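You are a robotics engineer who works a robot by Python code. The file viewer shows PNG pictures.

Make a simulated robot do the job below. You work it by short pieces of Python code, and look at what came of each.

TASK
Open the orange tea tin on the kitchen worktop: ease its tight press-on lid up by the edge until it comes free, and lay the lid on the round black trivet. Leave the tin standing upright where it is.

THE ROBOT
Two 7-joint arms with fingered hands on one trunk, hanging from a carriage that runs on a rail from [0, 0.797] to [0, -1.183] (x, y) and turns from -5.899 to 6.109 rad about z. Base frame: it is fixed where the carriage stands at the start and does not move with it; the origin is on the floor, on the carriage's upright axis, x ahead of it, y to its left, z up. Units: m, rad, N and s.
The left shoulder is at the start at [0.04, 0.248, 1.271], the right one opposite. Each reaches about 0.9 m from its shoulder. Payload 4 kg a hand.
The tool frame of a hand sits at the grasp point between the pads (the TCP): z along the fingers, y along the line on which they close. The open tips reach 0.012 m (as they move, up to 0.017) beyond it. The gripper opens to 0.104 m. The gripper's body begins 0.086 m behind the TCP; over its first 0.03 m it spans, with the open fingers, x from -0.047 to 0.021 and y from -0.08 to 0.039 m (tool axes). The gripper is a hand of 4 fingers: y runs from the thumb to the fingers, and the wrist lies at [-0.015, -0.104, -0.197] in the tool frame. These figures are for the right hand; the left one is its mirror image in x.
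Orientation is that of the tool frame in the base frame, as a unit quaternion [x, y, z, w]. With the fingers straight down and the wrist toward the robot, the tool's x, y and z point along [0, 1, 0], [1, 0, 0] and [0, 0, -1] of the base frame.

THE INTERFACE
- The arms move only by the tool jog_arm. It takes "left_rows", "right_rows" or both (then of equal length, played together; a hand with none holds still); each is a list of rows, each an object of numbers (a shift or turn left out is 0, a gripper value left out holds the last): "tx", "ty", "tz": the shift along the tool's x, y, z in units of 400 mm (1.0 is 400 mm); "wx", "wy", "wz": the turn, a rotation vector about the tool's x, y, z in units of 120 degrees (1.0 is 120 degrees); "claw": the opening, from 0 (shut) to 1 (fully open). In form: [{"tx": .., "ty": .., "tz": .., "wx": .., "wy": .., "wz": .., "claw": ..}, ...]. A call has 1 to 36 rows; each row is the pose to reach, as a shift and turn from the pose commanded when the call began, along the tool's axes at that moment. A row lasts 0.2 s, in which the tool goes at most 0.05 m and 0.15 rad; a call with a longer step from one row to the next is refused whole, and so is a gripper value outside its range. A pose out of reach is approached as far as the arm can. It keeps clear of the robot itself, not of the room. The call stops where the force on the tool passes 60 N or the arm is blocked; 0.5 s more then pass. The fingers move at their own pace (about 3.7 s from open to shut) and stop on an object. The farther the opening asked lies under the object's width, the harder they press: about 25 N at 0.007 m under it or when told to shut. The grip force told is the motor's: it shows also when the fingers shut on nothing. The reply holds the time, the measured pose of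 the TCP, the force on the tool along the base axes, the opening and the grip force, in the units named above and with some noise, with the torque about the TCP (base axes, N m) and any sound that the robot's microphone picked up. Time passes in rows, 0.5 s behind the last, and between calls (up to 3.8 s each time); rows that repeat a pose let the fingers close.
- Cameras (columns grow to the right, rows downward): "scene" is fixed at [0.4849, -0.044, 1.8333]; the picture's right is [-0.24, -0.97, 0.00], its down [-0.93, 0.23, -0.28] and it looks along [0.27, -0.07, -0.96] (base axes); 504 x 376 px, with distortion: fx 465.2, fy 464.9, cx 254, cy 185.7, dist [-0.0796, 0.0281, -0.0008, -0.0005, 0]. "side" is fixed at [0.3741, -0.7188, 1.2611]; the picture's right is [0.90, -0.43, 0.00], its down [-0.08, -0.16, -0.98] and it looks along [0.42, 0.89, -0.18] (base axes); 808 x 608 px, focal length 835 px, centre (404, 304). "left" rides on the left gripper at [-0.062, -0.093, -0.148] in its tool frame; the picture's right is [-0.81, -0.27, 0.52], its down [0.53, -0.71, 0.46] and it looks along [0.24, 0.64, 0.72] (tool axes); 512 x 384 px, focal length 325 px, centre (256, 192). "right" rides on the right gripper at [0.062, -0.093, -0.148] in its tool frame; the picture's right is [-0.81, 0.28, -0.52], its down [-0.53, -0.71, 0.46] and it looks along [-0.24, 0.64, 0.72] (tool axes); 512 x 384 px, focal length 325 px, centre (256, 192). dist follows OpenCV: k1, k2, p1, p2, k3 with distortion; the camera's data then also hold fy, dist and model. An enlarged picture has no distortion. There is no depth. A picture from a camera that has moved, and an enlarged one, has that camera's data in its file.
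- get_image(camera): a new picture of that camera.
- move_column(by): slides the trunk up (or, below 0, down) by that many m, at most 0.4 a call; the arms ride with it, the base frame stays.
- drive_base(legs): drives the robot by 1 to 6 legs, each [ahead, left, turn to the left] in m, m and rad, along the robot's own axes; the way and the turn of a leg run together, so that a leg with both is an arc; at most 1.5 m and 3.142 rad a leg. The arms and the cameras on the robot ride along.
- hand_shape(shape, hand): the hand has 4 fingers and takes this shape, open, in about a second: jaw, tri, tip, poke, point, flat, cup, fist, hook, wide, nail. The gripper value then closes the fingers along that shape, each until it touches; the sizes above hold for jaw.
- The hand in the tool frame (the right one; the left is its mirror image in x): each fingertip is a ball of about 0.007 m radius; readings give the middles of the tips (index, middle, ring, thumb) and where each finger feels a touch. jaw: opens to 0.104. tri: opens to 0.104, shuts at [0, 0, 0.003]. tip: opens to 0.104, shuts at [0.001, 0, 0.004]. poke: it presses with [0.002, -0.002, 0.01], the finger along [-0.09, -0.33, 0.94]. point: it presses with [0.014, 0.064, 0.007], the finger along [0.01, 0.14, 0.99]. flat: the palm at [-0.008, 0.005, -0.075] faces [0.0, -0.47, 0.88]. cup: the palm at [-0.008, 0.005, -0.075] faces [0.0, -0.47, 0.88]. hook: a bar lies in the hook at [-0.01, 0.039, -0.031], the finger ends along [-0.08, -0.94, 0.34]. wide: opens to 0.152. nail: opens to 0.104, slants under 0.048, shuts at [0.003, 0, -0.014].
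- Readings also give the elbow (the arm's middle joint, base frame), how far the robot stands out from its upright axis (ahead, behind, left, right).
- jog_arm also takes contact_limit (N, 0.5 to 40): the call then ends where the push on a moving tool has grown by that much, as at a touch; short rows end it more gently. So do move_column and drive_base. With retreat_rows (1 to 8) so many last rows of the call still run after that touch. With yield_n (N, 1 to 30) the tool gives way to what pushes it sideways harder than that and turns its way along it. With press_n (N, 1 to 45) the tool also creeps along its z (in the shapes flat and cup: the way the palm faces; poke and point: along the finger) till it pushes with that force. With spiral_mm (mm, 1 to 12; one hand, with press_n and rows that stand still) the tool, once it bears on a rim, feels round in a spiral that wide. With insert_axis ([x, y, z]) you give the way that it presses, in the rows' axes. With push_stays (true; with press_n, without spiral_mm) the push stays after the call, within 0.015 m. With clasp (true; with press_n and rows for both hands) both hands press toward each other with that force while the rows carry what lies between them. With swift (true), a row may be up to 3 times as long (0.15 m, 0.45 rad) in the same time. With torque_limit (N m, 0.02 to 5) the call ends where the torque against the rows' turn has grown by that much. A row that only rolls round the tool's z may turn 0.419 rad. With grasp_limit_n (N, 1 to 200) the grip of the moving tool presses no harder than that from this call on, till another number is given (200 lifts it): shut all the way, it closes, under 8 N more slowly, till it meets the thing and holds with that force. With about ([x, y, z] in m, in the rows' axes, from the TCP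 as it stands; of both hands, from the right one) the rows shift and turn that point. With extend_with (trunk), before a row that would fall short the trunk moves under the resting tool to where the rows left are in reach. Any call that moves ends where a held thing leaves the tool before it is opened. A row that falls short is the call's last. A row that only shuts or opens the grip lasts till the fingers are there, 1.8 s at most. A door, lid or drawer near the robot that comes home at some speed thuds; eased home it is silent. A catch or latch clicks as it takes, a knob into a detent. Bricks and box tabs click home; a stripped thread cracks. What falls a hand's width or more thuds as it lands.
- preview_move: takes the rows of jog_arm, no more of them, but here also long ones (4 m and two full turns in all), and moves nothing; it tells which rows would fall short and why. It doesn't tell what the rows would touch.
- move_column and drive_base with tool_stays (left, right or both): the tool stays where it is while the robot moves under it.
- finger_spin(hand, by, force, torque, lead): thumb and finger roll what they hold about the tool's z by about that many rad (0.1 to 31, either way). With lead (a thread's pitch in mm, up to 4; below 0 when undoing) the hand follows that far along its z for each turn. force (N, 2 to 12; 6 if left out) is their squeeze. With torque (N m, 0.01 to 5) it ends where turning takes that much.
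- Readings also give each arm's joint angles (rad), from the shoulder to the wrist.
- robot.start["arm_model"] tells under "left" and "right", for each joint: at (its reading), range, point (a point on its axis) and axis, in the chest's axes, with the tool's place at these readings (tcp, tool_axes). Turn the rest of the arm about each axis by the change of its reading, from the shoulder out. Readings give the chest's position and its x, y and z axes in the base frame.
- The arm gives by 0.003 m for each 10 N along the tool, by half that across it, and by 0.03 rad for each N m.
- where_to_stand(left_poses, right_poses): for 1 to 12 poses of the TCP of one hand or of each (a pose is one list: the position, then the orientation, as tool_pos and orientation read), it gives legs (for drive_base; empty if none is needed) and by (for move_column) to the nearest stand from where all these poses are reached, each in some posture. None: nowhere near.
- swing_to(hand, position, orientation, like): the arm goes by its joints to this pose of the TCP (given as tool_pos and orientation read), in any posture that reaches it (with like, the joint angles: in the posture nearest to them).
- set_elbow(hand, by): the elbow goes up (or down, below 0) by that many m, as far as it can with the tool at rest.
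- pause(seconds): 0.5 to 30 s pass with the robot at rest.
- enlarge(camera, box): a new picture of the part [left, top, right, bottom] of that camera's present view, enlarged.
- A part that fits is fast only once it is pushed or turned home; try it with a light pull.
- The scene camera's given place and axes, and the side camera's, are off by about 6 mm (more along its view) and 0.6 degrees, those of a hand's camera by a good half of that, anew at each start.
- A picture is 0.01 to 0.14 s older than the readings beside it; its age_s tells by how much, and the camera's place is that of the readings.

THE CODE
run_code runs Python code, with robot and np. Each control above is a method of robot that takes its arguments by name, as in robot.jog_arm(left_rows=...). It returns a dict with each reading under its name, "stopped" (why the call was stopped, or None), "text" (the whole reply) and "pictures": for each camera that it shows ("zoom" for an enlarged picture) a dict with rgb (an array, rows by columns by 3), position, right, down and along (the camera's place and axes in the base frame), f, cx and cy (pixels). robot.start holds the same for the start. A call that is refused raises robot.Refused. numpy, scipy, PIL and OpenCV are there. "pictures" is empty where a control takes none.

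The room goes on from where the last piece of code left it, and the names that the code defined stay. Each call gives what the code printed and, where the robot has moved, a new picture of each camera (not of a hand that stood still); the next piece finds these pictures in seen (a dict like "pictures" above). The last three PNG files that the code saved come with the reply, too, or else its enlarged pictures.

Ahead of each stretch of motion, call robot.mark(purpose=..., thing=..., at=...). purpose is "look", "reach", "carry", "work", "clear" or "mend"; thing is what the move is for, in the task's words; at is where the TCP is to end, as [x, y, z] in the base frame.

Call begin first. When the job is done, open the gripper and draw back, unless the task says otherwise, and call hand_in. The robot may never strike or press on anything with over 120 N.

Request:
begin()

```text
The code runs in /workdir/runs/start0.
clock: 0.0
left_tool_pos: [0.6133, 0.1713, 1.1804]
left_orientation: [0.707, 0.707, 0.0, -0.001]
left_wrist_force: [-0.9, 0.1, -1.0]
left_moment: [0.02, -0.03, 0.03]
left_opening: 0.1037
left_gripper_force: 0.2
left_shape: jaw
left_fingertips: [[-0.0058, 0.057, 0.0027], [0.011, 0.0597, 0.004], [0.0272, 0.0602, 0.0002], [0.0, -0.0592, 0.0022]]
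left_joint angles: [1.375, 0.696, -1.033, 1.735, 0.958, -1.597, 0.857]
left_elbow: [0.3039, 0.4337, 1.2344]
right_tool_pos: [0.5619, -0.2989, 1.231]
right_orientation: [0.707, 0.707, -0.001, 0.0]
right_wrist_force: [0.2, -1.1, 0.4]
right_moment: [0.0, 0.0, -0.04]
right_opening: 0.1038
right_gripper_force: 0.1
right_shape: jaw
right_fingertips: [[0.0059, 0.0587, 0.0031], [-0.0106, 0.0583, 0.0044], [-0.0285, 0.0595, 0.0], [-0.0003, -0.0587, 0.0021]]
right_joint angles: [1.26, 0.976, -0.737, 1.871, -2.035, 1.681, -2.487]
right_elbow: [0.2386, -0.5044, 1.2292]
trunk travel left (down, up): [-0.553, 0.21]
robot x, y, heading: [0.0011, 0.0003, 0.005]
stands out: [0.689, 0.094, 0.517, 0.588]
chest position: [0.0006, 0.0002, 1.2711]
chest axes: [[1.0, 0.0, 0.0], [0.0, 1.0, 0.0], [0.0, 0.0, 1.0]]
at 0 s; pictures: scene, right, left, side
```

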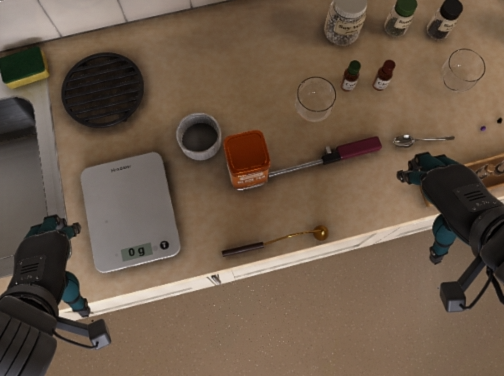

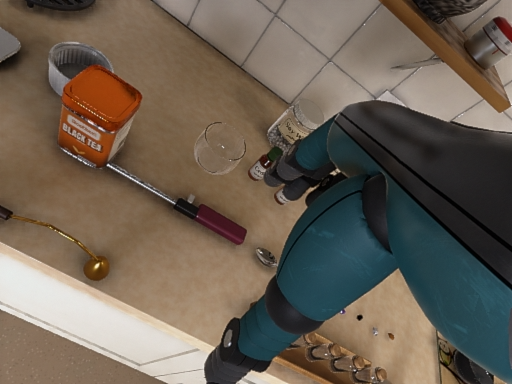

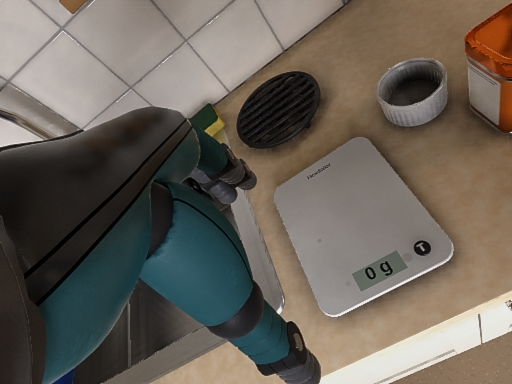

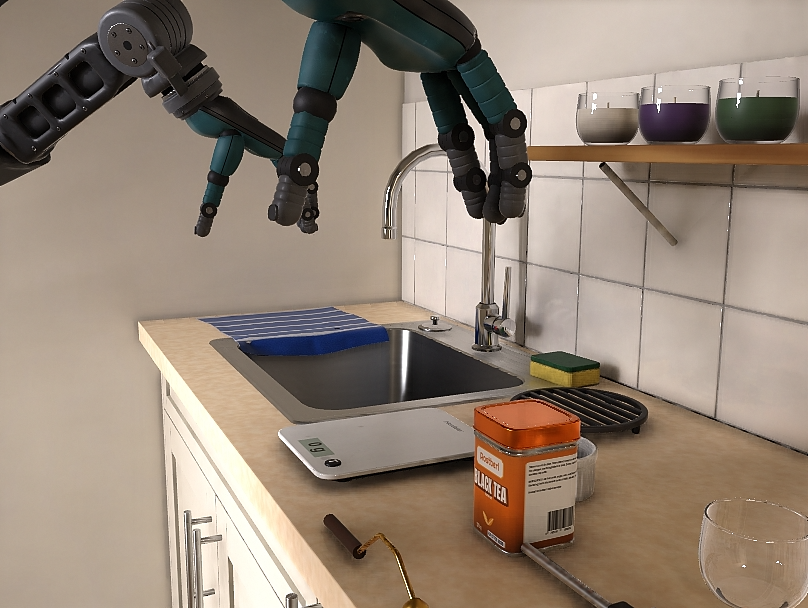

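```python
from PIL import Image
import json
print(robot.start.keys())
print(robot.start['arm_model'])
for k,v in robot.start['pictures'].items():
    print(k,{a:(b if a!='rgb' else b.shape) for a,b in v.items()})
Z={}
def zoom(cam,box,name):
    r=robot.enlarge(camera=cam,box=box)
    p=r['pictures']['zoom']; Z[name]=p
    Image.fromarray(p['rgb']).save(name+'.png')
    print(name,{a:(b if a!='rgb' else b.shape) for a,b in p.items()})
    return p
zoom('scene',[200,110,300,210],'sc1')
zoom('side',[440,380,640,580],'sd1')
zoom('right',[30,40,170,180],'r1')
```

```text
dict_keys(['stopped', 'text', 'clock', 'left_tool_pos', 'left_orientation', 'left_wrist_force', 'left_moment', 'left_opening', 'left_gripper_force', 'left_shape', 'left_fingertips', 'left_joint angles', 'left_elbow', 'right_tool_pos', 'right_orientation', 'right_wrist_force', 'right_moment', 'right_opening', 'right_gripper_force', 'right_shape', 'right_fingertips', 'right_joint angles', 'right_elbow', 'trunk travel left (down, up)', 'robot x, y, heading', 'stands out', 'chest position', 'chest axes', 'pictures', 'arm_model'])
{'left': {'at': [1.37619, 0.69569, -1.03341, 1.73486, 0.95784, -1.59663, 0.85678], 'range': [[-1.15192, 2.96706], [-0.40143, 2.56563], [-2.56563, 2.56563], [0.03491, 2.51327], [-2.86234, 2.86234], [-2.00713, 2.00713], [-3.00197, 3.00197]], 'point': [[0.04, 0.1765, 0.0], [0.04, 0.2483, 0.0], [0.1133, 0.3107, -0.0144], [0.304, 0.4359, -0.036], [0.3872, 0.3671, 0.0082], [0.5085, 0.1866, 0.1073], [0.5416, 0.1866, 0.0633]], 'axis': [[0.0, -1.0, 0.0], [0.1934, 0.0, 0.9811], [-0.7531, -0.6409, 0.1485], [0.1557, -0.3929, -0.9063], [-0.5076, 0.7552, -0.4147], [-0.6035, -0.6552, -0.4545], [-0.6016, 0.0, 0.7988]], 'slides': [False, False, False, False, False, False, False], 'tcp': [0.6129, 0.1716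, -0.09], 'tool_axes': [[-0.0004, 1.0, -0.0003], [1.0, 0.0004, -0.0003], [-0.0003, -0.0003, -1.0]]}, 'right': {'at': [1.25943, 0.97581, -0.73601, 1.87169, -2.03558, 1.6804, -2.48762], 'range': [[-1.15192, 2.96706], [-0.40143, 2.56563], [-2.56563, 2.56563], [0.03491, 2.51327], [-2.86234, 2.86234], [-2.00713, 2.00713], [-3.00197, 3.00197]], 'point': [[0.04, -0.1765, 0.0], [0.04, -0.2483, 0.0], [0.0919, -0.3289, -0.0167], [0.2364, -0.5054, -0.0393], [0.3224, -0.4583, 0.0238], [0.4573, -0.3137, 0.1581], [0.4904, -0.3137, 0.1142]], 'axis': [[0.0, -1.0, 0.0], [-0.3064, 0.0, -0.9519], [0.5336, -0.8281, -0.1718], [-0.3785, -0.4154, 0.8271], [0.5642, 0.6049, 0.562], [-0.4863, 0.7935, -0.3659], [0.6015, 0.0003, -0.7988]], 'slides': [False, False, False, False, False, False, False], 'tcp': [0.5616, -0.2986, -0.0392], 'tool_axes': [[-0.0005, 1.0, 0.0], [1.0, 0.0005, -0.0003], [-0.0003, 0.0, -1.0]]}}
scene {'position': array([ 0.4849, -0.044 ,  1.8333]), 'right': array([-0.2392, -0.971 ,  0.    ]), 'down': array([-0.9313,  0.2295, -0.283 ]), 'along': array([ 0.2748, -0.0677, -0.9591]), 'f': 465.2, 'cx': 254.0, 'cy': 185.7, 'fy': 464.9, 'dist': array([-0.0796,  0.0281, -0.0008, -0.0005,  0.    ]), 'model': 'radial', 'age_s': 0.11, 'rgb': (376, 504, 3)}
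right {'position': array([ 0.4678, -0.2368,  1.3804]), 'right': array([ 0.275 , -0.8106,  0.517 ]), 'down': array([-0.7145, -0.5321, -0.4542]), 'along': array([ 0.6433, -0.2444, -0.7255]), 'f': 325.0, 'cx': 256.0, 'cy': 192.0, 'age_s': 0.127, 'rgb': (384, 512, 3)}
left {'position': array([0.521 , 0.1101, 1.3288]), 'right': array([-0.2759, -0.8096, -0.518 ]), 'down': array([-0.7141,  0.5334, -0.4533]), 'along': array([ 0.6433,  0.2449, -0.7253]), 'f': 325.0, 'cx': 256.0, 'cy': 192.0, 'age_s': 0.112, 'rgb': (384, 512, 3)}
side {'position': array([ 0.3741, -0.7188,  1.2611]), 'right': array([ 0.9034, -0.4288,  0.    ]), 'down': array([-0.0776, -0.1635, -0.9835]), 'along': array([ 0.4217,  0.8885, -0.181 ]), 'f': 835.2, 'cx': 404.0, 'cy': 304.0, 'age_s': 0.122, 'rgb': (608, 808, 3)}
sc1 {'position': array([ 0.4849, -0.044 ,  1.8333]), 'right': array([-0.2392, -0.971 ,  0.    ]), 'down': array([-0.9313,  0.2295, -0.283 ]), 'along': array([ 0.2748, -0.0677, -0.9591]), 'f': 1745.6, 'cx': 266.9, 'cy': 285.0, 'age_s': 0.11, 'rgb': (376, 504, 3)}
sd1 {'position': array([ 0.3741, -0.7188,  1.2611]), 'right': array([ 0.9034, -0.4288,  0.    ]), 'down': array([-0.0776, -0.1635, -0.9835]), 'along': array([ 0.4217,  0.8885, -0.181 ]), 'f': 2539.1, 'cx': -9.4, 'cy': -231.0, 'age_s': 0.122, 'rgb': (608, 808, 3)}
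r1 {'position': array([ 0.4678, -0.2368,  1.3804]), 'right': array([ 0.275 , -0.8106,  0.517 ]), 'down': array([-0.7145, -0.5321, -0.4542]), 'along': array([ 0.6433, -0.2444, -0.7255]), 'f': 891.4, 'cx': 683.9, 'cy': 416.9, 'age_s': 0.127, 'rgb': (384, 512, 3)}
at 0 s; pictures: sc1.png, sd1.png, r1.png
```

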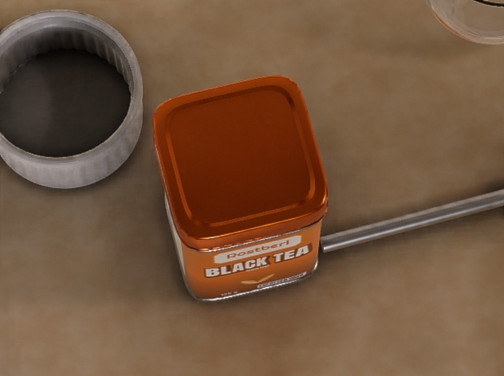

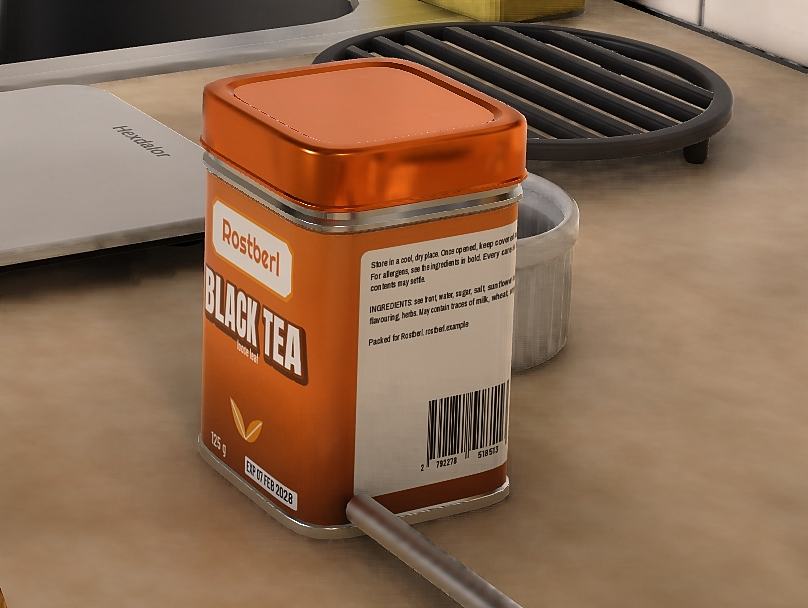

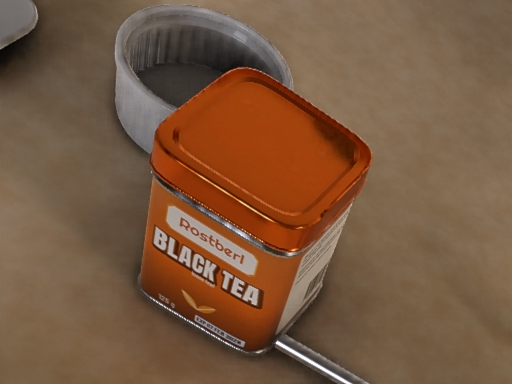

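```python
zoom('left',[412,0,512,140],'l1')
zoom('side',[460,390,600,495],'sd2')
zoom('scene',[40,30,240,180],'sc2')
import cv2
def ray(p,u,v):
    if 'dist' in p and p.get('dist') is not None:
        K=np.array([[p['f'],0,p['cx']],[0,p.get('fy',p['f']),p['cy']],[0,0,1]])
        x,y=cv2.undistortPoints(np.array([[[u,v]]],float),K,np.array(p['dist']))[0,0]
    else:
        x=(u-p['cx'])/p['f']; y=(v-p['cy'])/p['f']
    d=np.array(p['along'])+x*np.array(p['right'])+y*np.array(p['down'])
    return np.array(p['position']),d/np.linalg.norm(d)
def proj(p,X):
    X=np.atleast_2d(X)-np.array(p['position'])
    z=X@np.array(p['along']); x=X@np.array(p['right'])/z; y=X@np.array(p['down'])/z
    if 'dist' in p:
        k1,k2,p1,p2,k3=p['dist']; r2=x*x+y*y; s=1+k1*r2+k2*r2*r2
        x,y=x*s+2*p1*x*y+p2*(r2+2*x*x), y*s+p1*(r2+2*y*y)+2*p2*x*y
    return np.stack([p['cx']+p['f']*x,p['cy']+p.get('fy',p['f'])*y],1)
def tri(*obs):
    A=np.zeros((3,3));b=np.zeros(3);R=[]
    for p,u,v in obs:
        o,d=ray(p,u,v);M=np.eye(3)-np.outer(d,d);A+=M;b+=M@o;R.append((M,o))
    X=np.linalg.solve(A,b)
    return X,[round(float(np.linalg.norm(M@(X-o))),4) for M,o in R]
def onz(p,u,v,z):
    o,d=ray(p,u,v);return o+d*(z-o[2])/d[2]
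print('lid centre',tri((Z['sc1'],240,157),(Z['sd1'],365,104),(Z['r1'],265,148)))
print('leaf',tri((Z['sc1'],259,283),(Z['sd1'],246,440),(Z['r1'],196,312)))
print('lighter tip',tri((Z['sc1'],323,243),(Z['sd1'],358,508),(Z['r1'],279,341)))
```

```text
l1 {'position': array([0.521 , 0.1101, 1.3288]), 'right': array([-0.2759, -0.8096, -0.518 ]), 'down': array([-0.7141,  0.5334, -0.4533]), 'along': array([ 0.6433,  0.2449, -0.7253]), 'f': 891.4, 'cx': -190.2, 'cy': 526.6, 'age_s': 0.112, 'rgb': (384, 512, 3)}
sd2 {'position': array([ 0.3741, -0.7188,  1.2611]), 'right': array([ 0.9034, -0.4288,  0.    ]), 'down': array([-0.0776, -0.1635, -0.9835]), 'along': array([ 0.4217,  0.8885, -0.181 ]), 'f': 4820.5, 'cx': -323.2, 'cy': -495.3, 'age_s': 0.122, 'rgb': (608, 808, 3)}
sc2 {'position': array([ 0.4849, -0.044 ,  1.8333]), 'right': array([-0.2392, -0.971 ,  0.    ]), 'down': array([-0.9313,  0.2295, -0.283 ]), 'along': array([ 0.2748, -0.0677, -0.9591]), 'f': 1139.9, 'cx': 537.3, 'cy': 390.3, 'age_s': 0.11, 'rgb': (376, 504, 3)}
lid centre (array([ 0.78581788, -0.1065152 ,  1.02206982]), [0.0026, 0.0038, 0.0031])
leaf (array([ 0.74757422, -0.10744513,  0.92273462]), [0.0031, 0.0028, 0.0044])
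lighter tip (array([ 0.76248477, -0.14760391,  0.91624781]), [0.0033, 0.002, 0.0045])
at 0 s; pictures: l1.png, sd2.png, sc2.png
```

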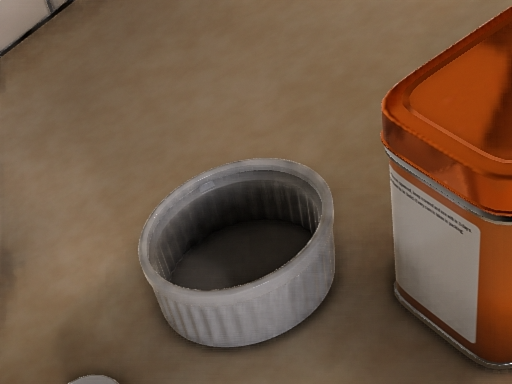

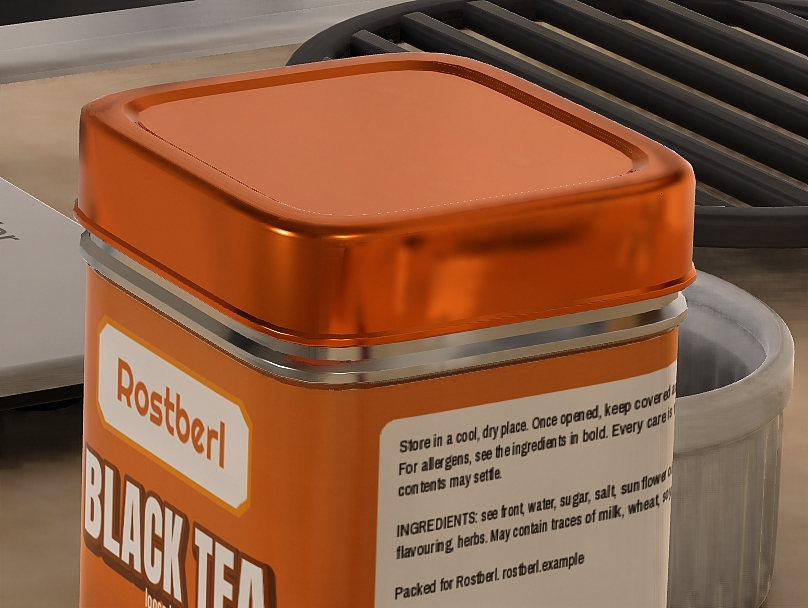

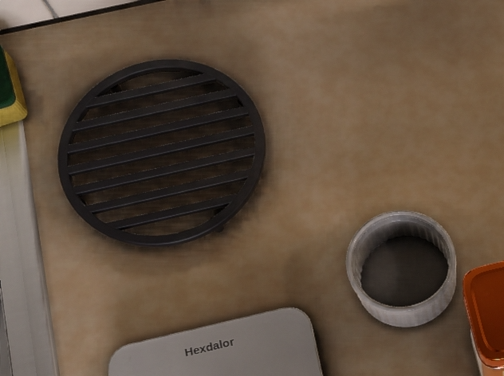

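```python
S=robot.start['pictures']
def mont(names,fn,cols=2):
    ims=[Image.fromarray(Z[n]['rgb']) for n in names]
    w=max(i.width for i in ims);h=max(i.height for i in ims)
    rows=(len(ims)+cols-1)//cols
    M=Image.new('RGB',(w*cols,h*rows))
    for k,i in enumerate(ims): M.paste(i,((k%cols)*w,(k//cols)*h))
    M.save(fn); print(fn,names,w,h)
def zq(cam,box,name):
    Z[name]=robot.enlarge(camera=cam,box=box)['pictures']['zoom']; return Z[name]
zq('scene',[90,215,190,290],'a'); zq('left',[330,215,464,315],'b'); zq('scene',[215,205,345,290],'c'); zq('right',[0,190,134,290],'d')
mont(['a','b','c','d'],'m1.png')
zq('side',[270,400,410,505],'e'); Image.fromarray(Z['e']['rgb']).save('e.png')
zq('side',[310,500,454,608],'f'); Image.fromarray(Z['f']['rgb']).save('f.png')
```

```text
m1.png ['a', 'b', 'c', 'd'] 512 384
at 0 s; pictures: m1.png, e.png, f.png
```

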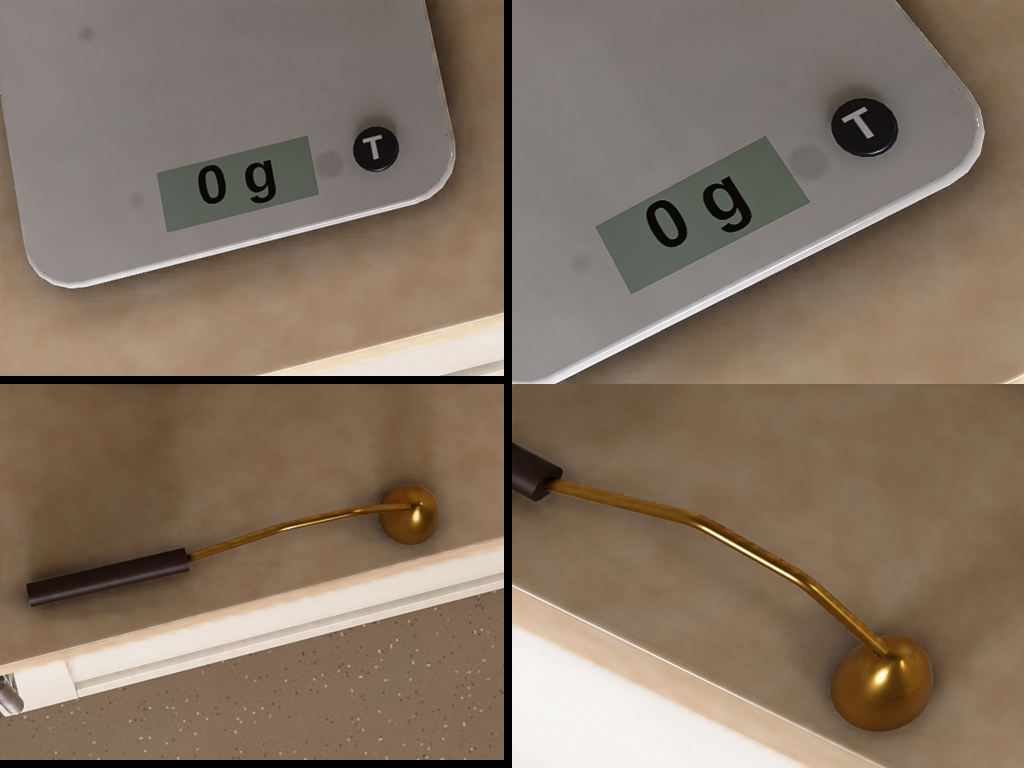

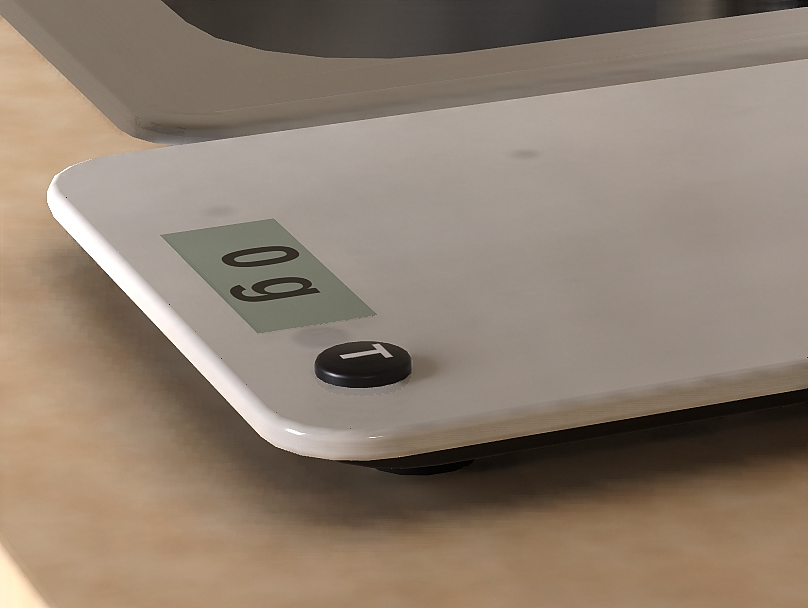

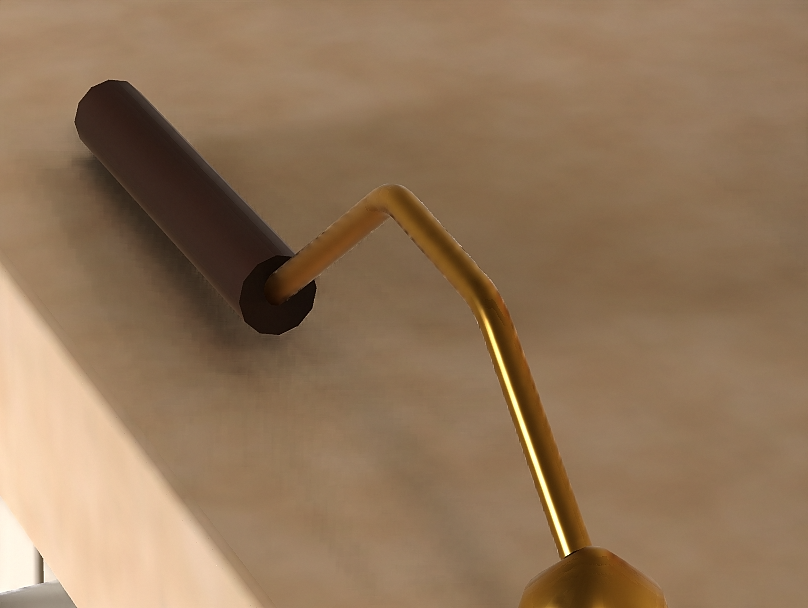

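```python
zq('scene',[205,125,295,192],'g'); zq('right',[50,60,170,150],'h'); zq('right',[45,100,145,175],'i'); zq('left',[225,60,345,150],'j')
for n in 'ghij':
    pass
def mont2(names,fn,s=2,cols=2):
    ims=[Image.fromarray(Z[n]['rgb']) for n in names]
    ims=[i.resize((i.width*s,i.height*s),Image.BICUBIC) for i in ims]
    w=max(i.width for i in ims);h=max(i.height for i in ims)
    rows=(len(ims)+cols-1)//cols
    M=Image.new('RGB',(w*cols,h*rows))
    for k,i in enumerate(ims): M.paste(i,((k%cols)*w,(k//cols)*h))
    M.save(fn); print(fn,names,w,h)
mont(['g','h','i','j'],'m2.png')
zq('side',[500,360,660,480],'k'); Image.fromarray(Z['k']['rgb']).save('k.png')
zq('side',[160,0,560,300],'l'); Image.fromarray(Z['l']['rgb']).save('l.png')
```

```text
m2.png ['g', 'h', 'i', 'j'] 512 384
at 0 s; pictures: m2.png, k.png, l.png
```

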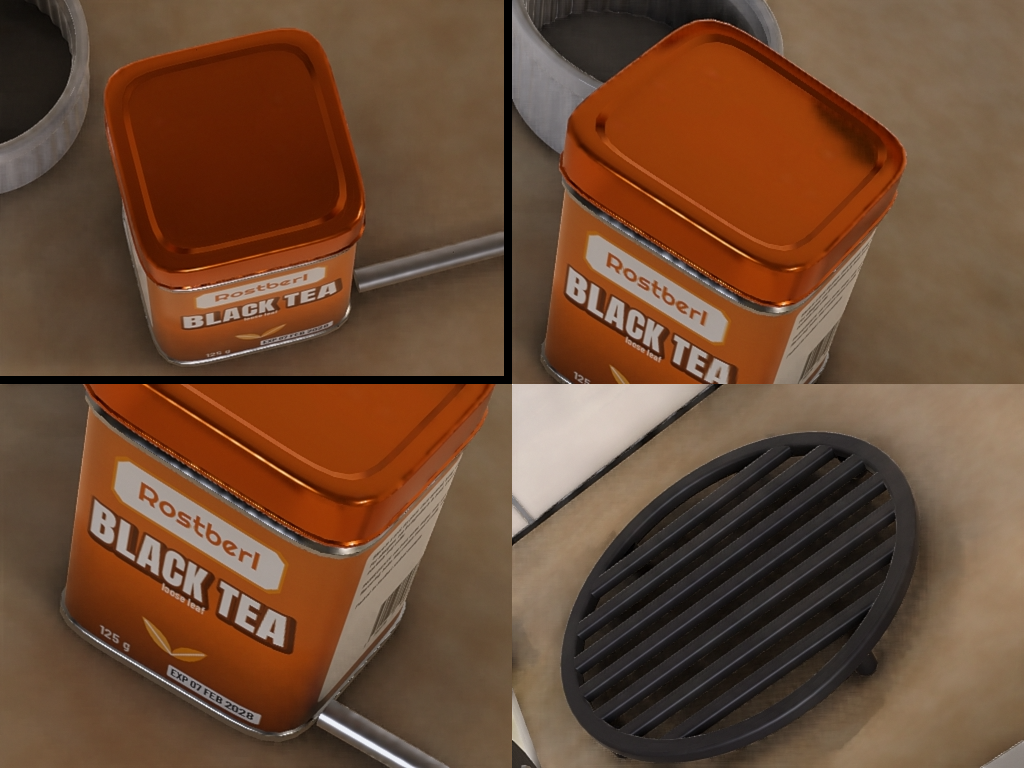

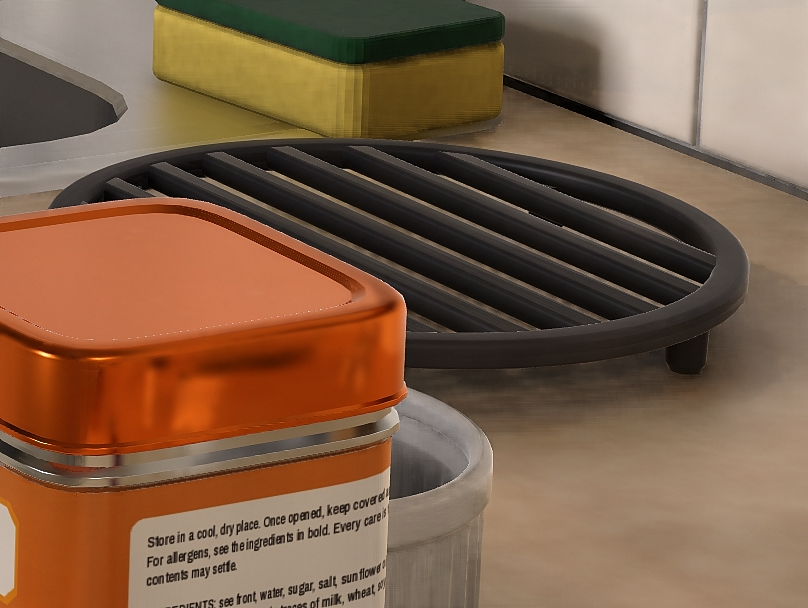

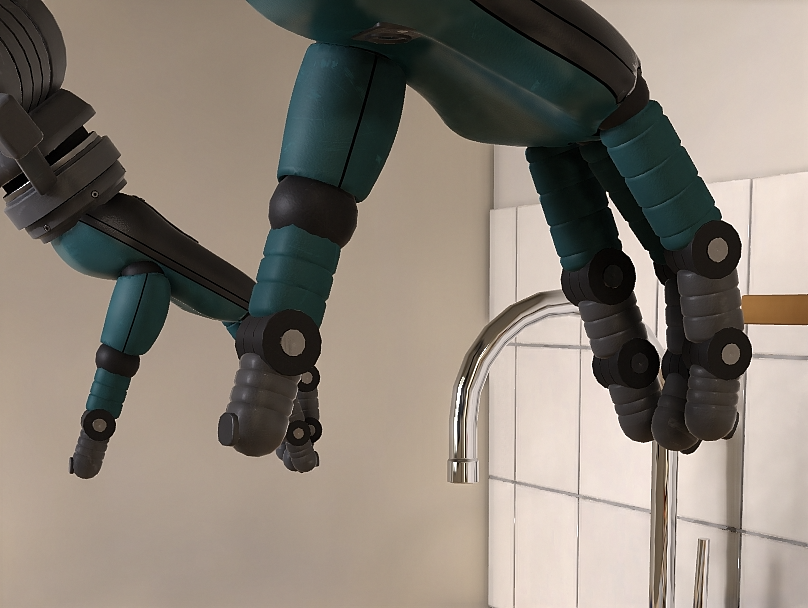

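```python
from scipy.optimize import least_squares
from scipy.spatial.transform import Rotation as Rot
st=robot.start
camof={'a':'scene','c':'scene','g':'scene','sc1':'scene','sc2':'scene','b':'left','j':'left','l1':'left','d':'right','h':'right','i':'right','r1':'right','e':'side','f':'side','k':'side','l':'side','sd1':'side','sd2':'side'}
LM={'dTL':[('a',157,173),('b',84,226),('e',274,219)],
'dTR':[('a',307,136),('b',254,136),('e',377,315)],
'dBR':[('a',319,194),('b',298,202),('e',257,333)],
'dBL':[('a',167,232),('b',120,294),('e',161,235)],
'dot1':[('a',87,34),('e',525,154)],
'dot2':[('a',136,200),('b',69,263),('e',218,211)],
'snh':[('c',189,175),('d',37,101),('f',278,295)],
'snc':[('c',413,123),('d',374,270),('f',577,556)],
'leaf':[('g',260,340),('i',169,270),('sd1',248,441)],
'expBR':[('g',333,326),('i',257,342),('sd1',297,513)],
'lidc':[('g',234,148),('h',229,142),('sd2',388,140)],
'trivc':[('sc2',162,151),('j',232,207),('k',398,229)],
}
def tipw(r,h,i):
    return np.array(r[h+'_tool_pos'])+Rot.from_quat(r[h+'_orientation']).apply(r[h+'_fingertips'][i])
KN=[('l',257,424,tipw(st,'right',3)),('l',87,465,tipw(st,'left',3)),('l',712,415,tipw(st,'right',2))]
for n,u,v,X in KN: print(proj(Z[n],X),u,v)
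cams=['scene','side','left','right']
def corr(p,c):
    R=Rot.from_rotvec(c[3:]); q=dict(p); q['position']=np.array(p['position'])+c[:3]
    for k in('right','down','along'): q[k]=R.apply(p[k])
    return q
names=list(LM)
X0=np.array([tri(*[(Z[n],u,v) for n,u,v in LM[k]])[0] for k in names])
def res(x):
    C={c:x[6*i:6*i+6] for i,c in enumerate(cams)}; P=x[24:].reshape(-1,3); r=[]
    for c in cams:
        s=1 if c in('scene','side') else .55
        r+=list(C[c][:3]/(0.004*s))+list(C[c][3:]/(0.007*s))
    for k,X in zip(names,P):
        for n,u,v in LM[k]:
            r+=list((proj(corr(Z[n],C[camof[n]]),X)[0]-[u,v])/(6 if k in('trivc',) else 3 if k in('lidc','snh','snc') else 1.5))
    for n,u,v,X in KN: r+=list((proj(corr(Z[n],C[camof[n]]),X)[0]-[u,v])/4)
    return np.array(r)
sol=least_squares(res,np.r_[np.zeros(24),X0.ravel()])
C={c:sol.x[6*i:6*i+6] for i,c in enumerate(cams)}
np.set_printoptions(precision=4,suppress=True,linewidth=150)
print(C); print(np.round(sol.fun,1))
for k,X in zip(names,sol.x[24:].reshape(-1,3)): print(k,X)
ZC={n:corr(Z[n],C[camof[n]]) for n in camof}
```

```text
[[246.29849697 430.85239488]] 257 424
[[ 73.72299358 464.75437774]] 87 465
[[697.86557977 416.65981407]] 712 415
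{'scene': array([-0.0005, -0.0012, -0.0003, -0.007 ,  0.0042, -0.0076]), 'side': array([ 0.0008,  0.0011, -0.0012, -0.0004, -0.0019,  0.008 ]), 'left': array([ 0.0001,  0.0006,  0.0011,  0.0007, -0.0027,  0.0012]), 'right': array([ 0.0002, -0.0005, -0.0006,  0.0013,  0.0016, -0.0011])}
[-0.1 -0.3 -0.1 -1.   0.6 -1.1  0.2  0.3 -0.3 -0.1 -0.3  1.1  0.   0.3  0.5  0.2 -0.7  0.3  0.1 -0.2 -0.3  0.3  0.4 -0.3 -0.  -0.2  0.1  0.1 -0.
 -0.   0.2 -0.2 -0.1 -0.  -0.1  0.  -0.1  0.4  0.1  0.   0.2 -0.   0.1 -0.1 -0.2 -0.5 -0.4  0.1 -0.   0.2  0.1 -0.  -0.2 -0.1  0.3  0.5  0.3 -0.1
 -0.   0.2  0.2 -0.2 -0.1  0.   0.1  0.2  0.  -0.1  0.   0.   0.  -0.9 -0.2  0.4 -0.3 -0.   0.4  0.8 -0.5 -0.2  0.9 -0.1 -0.8  0.   1.4  0.1 -0.5
  0.1  0.9  0.1 -1.  -1.  -0.4  0.5  0.3  0.6 -0.1 -0.7 -0.2 -0.3]
dTL [0.6759 0.1677 0.9304]
dTR [0.6758 0.1076 0.9305]
dBR [0.6518 0.1075 0.9308]
dBL [0.652  0.1677 0.9305]
dot1 [0.7378 0.1856 0.9298]
dot2 [0.6675 0.1776 0.9302]
snh [ 0.6182 -0.1066  0.9258]
snc [ 0.6132 -0.2215  0.9441]
leaf [ 0.7408 -0.1124  0.9287]
expBR [ 0.7414 -0.1404  0.9186]
lidc [ 0.7786 -0.112   1.0275]
trivc [1.0288 0.1435 0.9302]
at 0 s; pictures: none, as the robot has not moved
```

```python
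from PIL import ImageDraw
def rrect(cx,cy,yaw,a,b,r,z,n=10):
    P=[]
    for k,(sx,sy) in enumerate([(1,1),(-1,1),(-1,-1),(1,-1)]):
        for t in np.linspace(k*np.pi/2,(k+1)*np.pi/2,n):
            P.append([sx*(a-r)+r*np.cos(t),sy*(b-r)+r*np.sin(t)])
    P=np.array(P+[P[0]]);c,s=np.cos(yaw),np.sin(yaw)
    return np.c_[cx+c*P[:,0]-s*P[:,1],cy+s*P[:,0]+c*P[:,1],np.full(len(P),z)]
def dpoly(Q,pt):
    A=Q[:-1];B=Q[1:];d=B-A;t=np.clip(((pt-A)*d).sum(1)/np.maximum((d*d).sum(1),1e-9),0,1)
    D=np.linalg.norm(A+t[:,None]*d-pt,axis=1);return D.min()
top={'g':[(106,90),(112,140),(125,200),(125,62),(180,48),(240,36),(290,29),(322,50),(340,105),(356,165)],
'h':[(68,103),(110,66),(150,33),(190,19),(230,32),(290,70),(350,109),(385,135)],
'sd2':[(90,101),(150,87),(250,71),(350,57),(420,52),(480,63),(560,99),(640,135),(680,155)],
'l1':[(386,97),(430,63),(480,27)]}
bead={'sd2':[(74,212),(130,256),(200,304),(270,339),(330,345),(400,338),(500,322),(600,306),(680,290),(697,275)],
'h':[(47,165),(100,212),(160,251),(230,296),(270,305)],'g':[(165,286),(250,269),(330,253),(365,228)]}
bot={'sd1':[(196,448),(240,490),(290,529),(325,539),(440,518),(490,507),(510,490)],
'i':[(60,225),(100,262),(170,306),(240,348),(275,357)],'g':[(175,366),(250,353),(320,338),(351,312)],'l1':[(394,292),(430,325),(470,358),(500,368)]}
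def res2(x):
    cx,cy,yaw,a,b,r,zt,zb,z0,e1,e2=x;o=[]
    for D,z,e in((top,zt,0),(bead,zb,e1),(bot,z0,e2)):
        for n,pts in D.items():
            Q=proj(ZC[n],rrect(cx,cy,yaw,a+e,b+e,r+e,z))
            sc=np.linalg.norm(ZC[n]['position']-[cx,cy,z])/ZC[n]['f']*1000
            o+=[dpoly(Q,np.array(p))*sc for p in pts]
    return np.array(o)
s2=least_squares(res2,[.7786,-.112,0,.038,.038,.012,1.027,1.01,.91,.001,0],x_scale=.001)
print(s2.x,np.round(s2.fun,1))
cx,cy,yaw,a,b,r,zt,zb,z0,e1,e2=s2.x
def circ(cx,cy,r,z): t=np.linspace(0,2*np.pi,60);return np.c_[cx+r*np.cos(t),cy+r*np.sin(t),np.full(60,z)]
def fitc(D,x0):
    f=lambda x:np.array([dpoly(proj(ZC[n],circ(*x)),np.array(p))*np.linalg.norm(ZC[n]['position']-[x[0],x[1],x[3]])/ZC[n]['f']*1000 for n in D for p in D[n]])
    s=least_squares(f,x0,x_scale=.001);print(s.x,np.round(s.fun,1));return s.x
ram=fitc({'sc2':[(346,260),(400,211),(457,262),(370,220),(440,225)],'l1':[(139,250),(180,190),(260,158),(320,177),(334,210)],'k':[(493,455),(450,405),(410,391)],'r1':[(116,42),(170,5),(240,18),(290,70)]},[.88,0,.04,.95])
triv=fitc({'sc2':[(58,155),(165,59),(266,145),(160,245),(90,88),(235,80),(85,215),(240,208)],'j':[(50,280),(120,145),(200,78),(300,48),(380,75),(405,135)],'k':[(50,205),(150,155),(330,139),(550,162),(700,210),(748,265)]},[1.03,.14,.09,.93])
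print('lighter',onz(ZC['g'],358,279,.92),onz(ZC['g'],500,243,.92),tri((ZC['g'],358,279),(ZC['i'],324,329),(ZC['sd1'],359,509)))
SC=corr(S['scene'],C['scene'])
for nm,u,v,z in [('lighter end',381,143,.92),('lighter mid',335,153,.93),('glass rim',316,94,1.0),('glass base',314,108,.91),('scale BR',181,250,.93),('scale TR',160,152,.93),('scale TL',81,168,.93),('edge',250,262,.91),('wall',130,22,.91)]: print(nm,onz(SC,u,v,z))
```

```text
[ 0.7781 -0.1124  0.0002  0.0381  0.0384  0.0135  1.0281  1.0112  0.9126 -0.0002 -0.0008] [1.1 0.4 0.3 0.7 0.8 0.2 0.7 0.9 0.3 0.5 0.5 0.8 1.4 0.4 0.4 1.1 1.5 1.5 0.2 0.1 0.2 0.1 0.2 0.6 0.7 0.5 0.7 1.6 1.1 0.2 0.9 0.7 1.5 0.9 0.  0.3 0.1
 0.1 0.1 0.3 0.3 1.2 0.7 0.3 0.2 0.3 1.4 0.3 1.1 1.  0.8 0.3 0.3 0.1 0.4 0.5 0.5 0.7 0.2 0.4 0.3 0.1 0.2 0.5 0.4 0.2 0.7 0.1 0.8]
[ 0.8661 -0.0333  0.0453  0.958 ] [0.3 0.1 1.  0.4 0.2 0.  1.6 0.2 1.  0.8 1.4 0.4 0.8 0.9 0.2 2.9 0.9]
[1.0331 0.1479 0.0904 0.928 ] [0.6 0.6 0.4 0.5 2.4 0.6 3.3 0.8 1.  1.2 0.8 0.6 0.3 0.1 1.1 0.1 0.4 1.1 1.4 2.5]
lighter [ 0.7567 -0.1537  0.92  ] [ 0.7574 -0.2082  0.92  ] (array([ 0.7547, -0.1529,  0.9228]), [0.0012, 0.0003, 0.001])
lighter end [ 0.767  -0.4024  0.92  ]
lighter mid [ 0.766  -0.2975  0.93  ]
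glass rim [ 0.8731 -0.2783  1.    ]
glass base [ 0.8835 -0.2894  0.91  ]
scale BR [0.6467 0.0529 0.93  ]
scale TR [0.8565 0.0536 0.93  ]
scale TL [0.8624 0.2191 0.93  ]
edge [ 0.5937 -0.0723  0.91  ]
wall [1.201  0.0637 0.91  ]
at 0 s; pictures: none, as the robot has not moved
```

```python
TIN=np.array([.7781,-.1124])
def Rfrom(y,z):
    y=np.array(y,float);z=np.array(z,float);z/=np.linalg.norm(z);y-=z*(y@z);y/=np.linalg.norm(y)
    return Rot.from_matrix(np.c_[np.cross(y,z),y,z])
d2r=np.pi/180
tr=24*d2r
RR=Rfrom([1,0,0],[0,np.cos(tr),-np.sin(tr)]); PR=np.array([.778,-.113,.968])
tl=11*d2r
RL=Rot.from_rotvec([0,-1.5*d2r,0])*Rfrom([1,0,0],[0,-np.sin(tl),-np.cos(tl)]); PL=np.array([.778,-.117,1.023])
pose=lambda p,R:[float(v) for v in list(p)+list(R.as_quat())]
print('wrists',PR+RR.apply([-.015,-.104,-.197]),PL+RL.apply([.015,-.104,-.197]))
w=robot.where_to_stand(left_poses=[pose(PL,RL),pose(PL+[0,0,.06],RL)],right_poses=[pose(PR,RR),pose(PR+RR.apply([0,0,-.07]),RR)]);print(w['text'])
for yw in(0,25):
  for x in(1.033,1.015):
    Rp=Rot.from_rotvec([0,0,yw*d2r])*RL
    print(yw,x,np.array([x,.148,.943])+Rp.apply([.015,-.104,-.197]),robot.where_to_stand(left_poses=[pose([x,.148,.943],Rp),pose([x,.148,.99],Rp)])['text'])
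zq('side',[660,470,808,608],'m');zq('right',[170,100,290,190],'n');zq('scene',[275,60,365,128],'o');zq('left',[0,0,200,150],'p');zq('right',[340,0,512,129],'q')
mont(['n','o','p','q'],'m3.png');Image.fromarray(Z['m']['rgb']).save('m.png')
```

```text
wrists [ 0.674  -0.2991  1.0344] [ 0.669  -0.0647  1.2107]
legs: None
by: None
0 1.033 [0.924  0.2003 1.1307] legs: None
by: None
0 1.015 [0.906  0.2003 1.1307] legs: None
by: None
25 1.033 [0.9121 0.1494 1.1307] legs: None
by: None
25 1.015 [0.8941 0.1494 1.1307] legs: None
by: None
m3.png ['n', 'o', 'p', 'q'] 512 384
at 0 s; pictures: scene, side, m3.png, m.png
```

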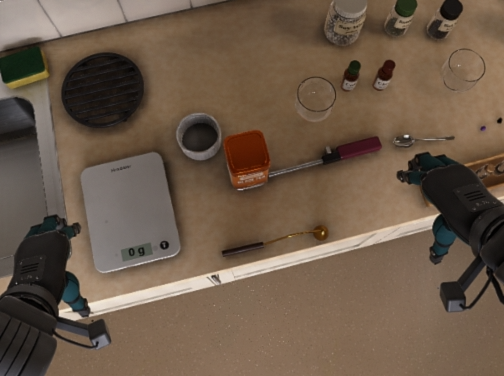

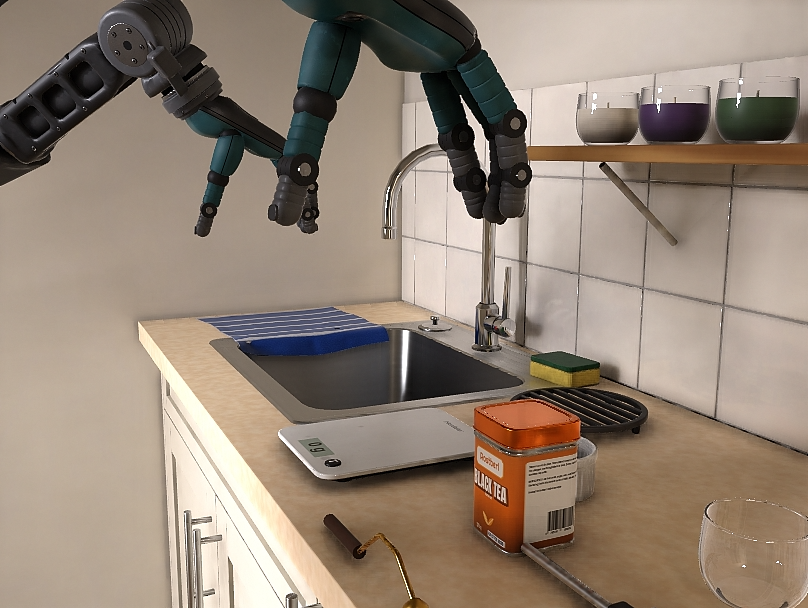

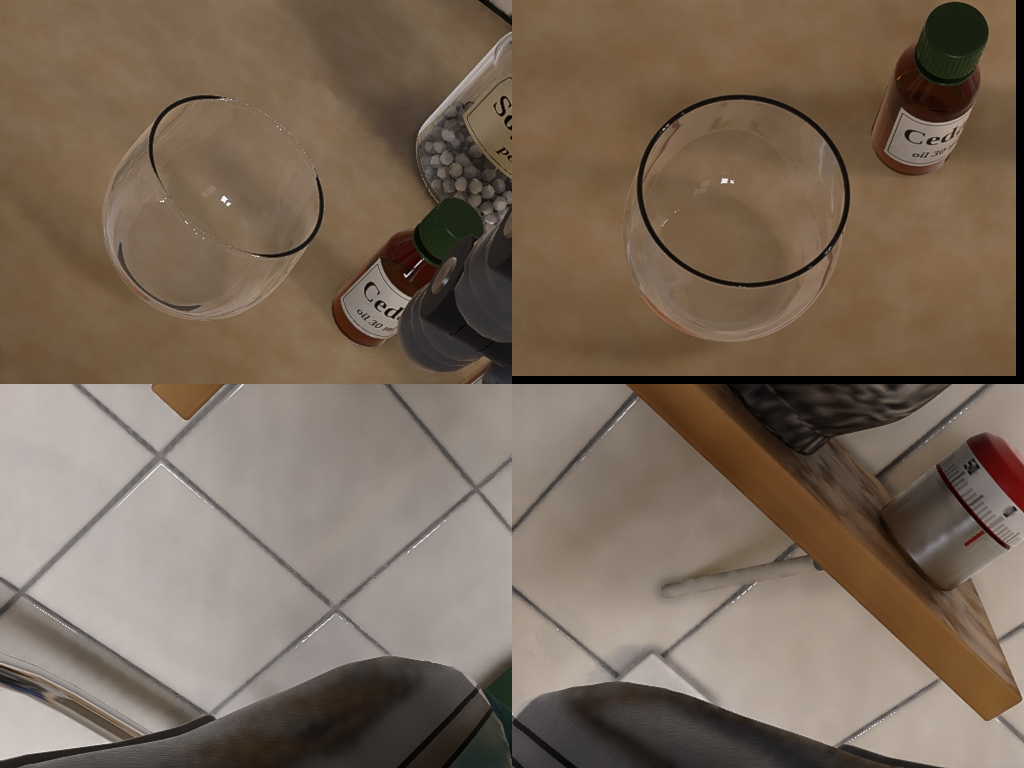

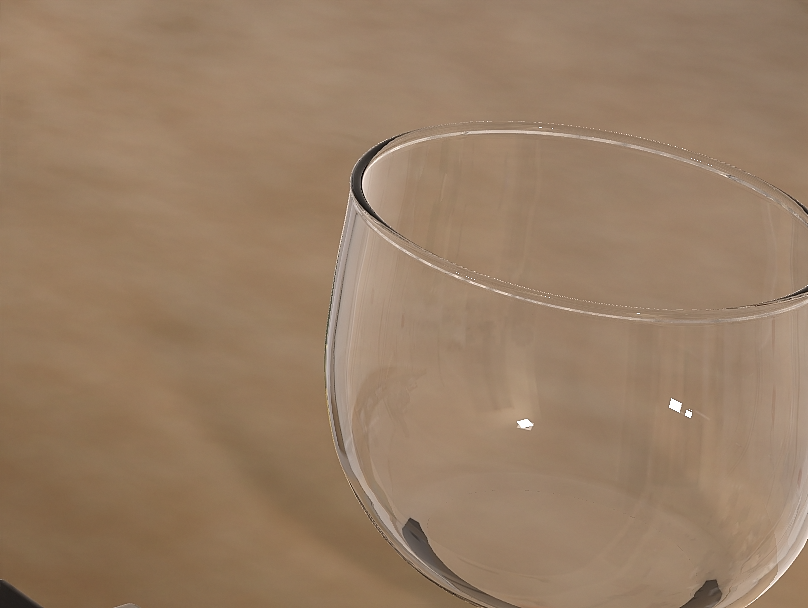

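```python
AM=st['arm_model']
def fk(h,q,full=False):
    m=AM[h];R=np.eye(3);t=np.zeros(3);pts=[]
    for i in range(7):
        p=np.array(m['point'][i]);ax=np.array(m['axis'][i]);ax=ax/np.linalg.norm(ax)
        pts.append(R@p+t)
        Ri=Rot.from_rotvec(ax*(q[i]-m['at'][i])).as_matrix()
        t=R@(p-Ri@p)+t;R=R@Ri
    P=R@np.array(m['tcp'])+t;T=R@np.array(m['tool_axes']).T
    return (P,T,np.array(pts)) if full else (P,T)
for e in(0.035,.1,.2,.3,.4,.5,.6,.8,1.0,1.2):
    q=np.array(AM['left']['at']);q[3]=e;P,T,pts=fk('left',q,True);print(e,np.linalg.norm(pts[5]-pts[1]).round(4),end='; ')
print()
def mkrows(p0,R0,poses,claws=None):
    rows=[]
    for i,(p,R) in enumerate(poses):
        t=R0.inv().apply(np.array(p)-p0)/.4;w=(R0.inv()*R).as_rotvec()/(120*d2r)
        r=dict(tx=t[0],ty=t[1],tz=t[2],wx=w[0],wy=w[1],wz=w[2]);r={k:float(v) for k,v in r.items()}
        if claws is not None and claws[i] is not None: r['claw']=float(claws[i])
        rows.append(r)
    return rows
def cur(r,h): return np.array(r[h+'_tool_pos']),Rot.from_quat(r[h+'_orientation'])
p0,R0=cur(st,'left')
for x in(.74,.76,.78,.80,.82,.85):
    p=np.array([x,.2,1.08]);wr=p+RL.apply([.015,-.104,-.197])
    print(x,np.linalg.norm(wr-[.04,.248,1.271]).round(3),robot.preview_move(left_rows=mkrows(p0,R0,[(p,RL)]))['text'].replace('\n',' | '),'||',robot.where_to_stand(left_poses=[pose(p,RL)])['text'].replace('\n',' | '))
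camof.update(m='side',n='right',o='scene');ZC={n:corr(Z[n],C[camof[n]]) for n in camof}
gl=fitc({'m':[(350,185),(500,122),(700,158),(500,285),(700,312)],'n':[(150,145),(205,96),(323,205),(270,257)],'o':[(126,188),(228,96),(339,195),(235,287)]},[.88,-.28,.04,.98])
```

```text
0.035 0.6769; 0.1 0.6781; 0.2 0.6787; 0.3 0.6775; 0.4 0.6747; 0.5 0.6702; 0.6 0.664; 0.8 0.6466; 1.0 0.6228; 1.2 0.5928; 
0.74 0.591 every row is in reach | left fingertips at the last pose, as now bent (base frame): [[0.798, 0.194, 1.08], [0.799, 0.21, 1.076], [0.8, 0.228, 1.077], [0.681, 0.2, 1.077]] || legs: [[0.0, 0.0, -0.262]] | by: 0.0
0.76 0.611 every row is in reach | left fingertips at the last pose, as now bent (base frame): [[0.818, 0.194, 1.081], [0.819, 0.21, 1.076], [0.82, 0.228, 1.077], [0.701, 0.2, 1.077]] || legs: [[0.0, 0.0, -0.262]] | by: 0.0
0.78 0.631 every row is in reach | left fingertips at the last pose, as now bent (base frame): [[0.838, 0.194, 1.081], [0.839, 0.21, 1.076], [0.84, 0.228, 1.077], [0.721, 0.2, 1.077]] || legs: [[0.0, 0.0, -0.524]] | by: 0.0
0.8 0.651 every row is in reach | left fingertips at the last pose, as now bent (base frame): [[0.858, 0.194, 1.081], [0.859, 0.21, 1.076], [0.86, 0.228, 1.077], [0.741, 0.2, 1.077]] || legs: [[0.0, 0.0, -0.524]] | by: 0.0
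0.82 0.671 every row is in reach | left fingertips at the last pose, as now bent (base frame): [[0.878, 0.194, 1.081], [0.879, 0.21, 1.076], [0.88, 0.228, 1.077], [0.761, 0.2, 1.077]] || legs: [[0.0, 0.0, -0.524]] | by: 0.0
0.85 0.701 left hand would fall short: row 1 (row 1: the arm is stretched; short by 0.022 m and 0.017 rad; no clear posture reaches the last pose from here; it does with the tool turned by [0.0, -0.506, 0.105] rad about the base axes; with extend_with the robot looks for a place from which the rows are in reach) | left fingertips at the last pose, as now bent (base frame): [[0.908, 0.194, 1.081], [0.909, 0.21, 1.076], [0.91, 0.228, 1.077], [0.791, 0.2, 1.077]] || legs: [[0.0, 0.0, -1.047]] | by: 0.0
[ 0.8805 -0.2852  0.0396  0.9809] [2.  0.3 1.5 0.3 0.8 1.5 0.2 0.9 0.3 0.6 0.5 0.3 0.9]
at 0 s; pictures: scene, side
```

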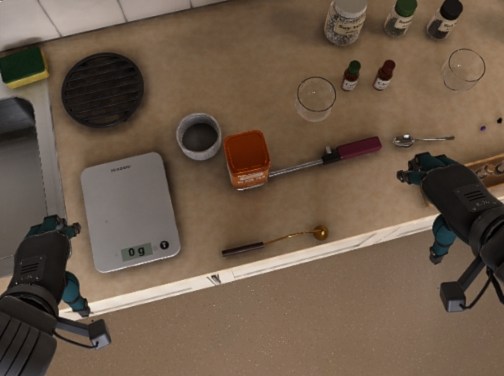

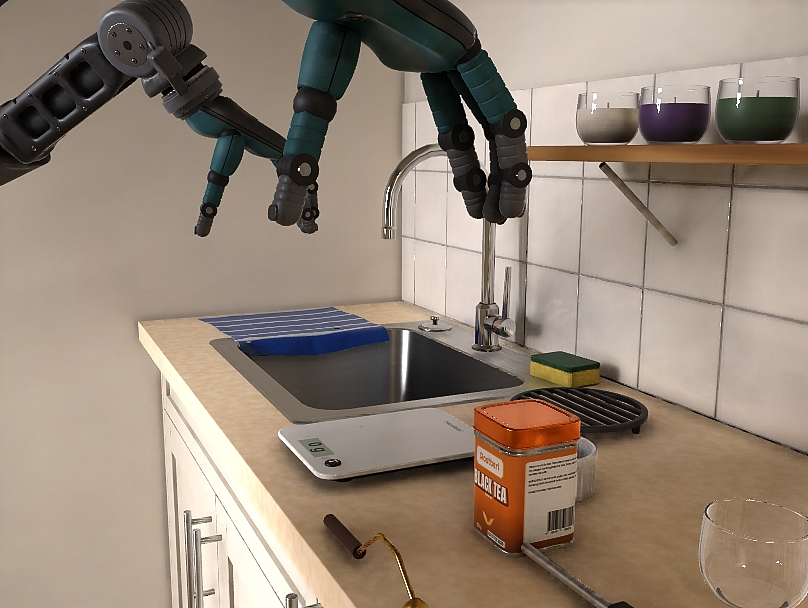

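```python
from scipy.spatial.transform import Slerp
tl=14*d2r
RL=Rot.from_rotvec([0,-2*d2r,0])*Rfrom([1,0,0],[0,-np.sin(tl),-np.cos(tl)]); PL=np.array([.778,-.117,1.023])
def bez(ctrl,s):
    P=[np.array(c,float) for c in ctrl]
    while len(P)>1: P=[(1-s)*a+s*b for a,b in zip(P[:-1],P[1:])]
    return P[0]
def ease(u): return .5*u+.5*(3*u*u-2*u**3)
def path(ctrl,R0,R1,n,rend=1.0):
    sl=Slerp([0,1],Rot.concatenate([R0,R1]))
    return [(bez(ctrl,ease((i+1)/n)),sl(ease(min(1,(i+1)/n/rend)))) for i in range(n)]
off=np.array([0,.175,.14])
pr0,Rr0=cur(st,'right');pl0,Rl0=cur(st,'left')
preR=PR+RR.apply([0,0,-.06]);preL=PL+[0,.005,.045]
a=path([pr0,preR+off],Rr0,RR,14)+[(PR+off,RR)]
b=path([pl0,preL+off],Rl0,RL,14)+[(PL+off,RL)]
print(robot.preview_move(right_rows=mkrows(pr0,Rr0,a),left_rows=mkrows(pl0,Rl0,b))['text'])
zq('scene',[390,120,504,230],'s');zq('right',[260,300,400,384],'t');mont(['s','t'],'m4.png')
```

```text
every row is in reach
left fingertips at the last pose, as now bent (base frame): [[0.836, 0.052, 1.165], [0.837, 0.068, 1.16], [0.838, 0.086, 1.159], [0.719, 0.058, 1.16]]
right fingertips at the last pose, as now bent (base frame): [[0.836, 0.068, 1.114], [0.837, 0.062, 1.098], [0.837, 0.051, 1.084], [0.719, 0.064, 1.109]]
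m4.png ['s', 't'] 512 384
at 0 s; pictures: scene, side, m4.png
```

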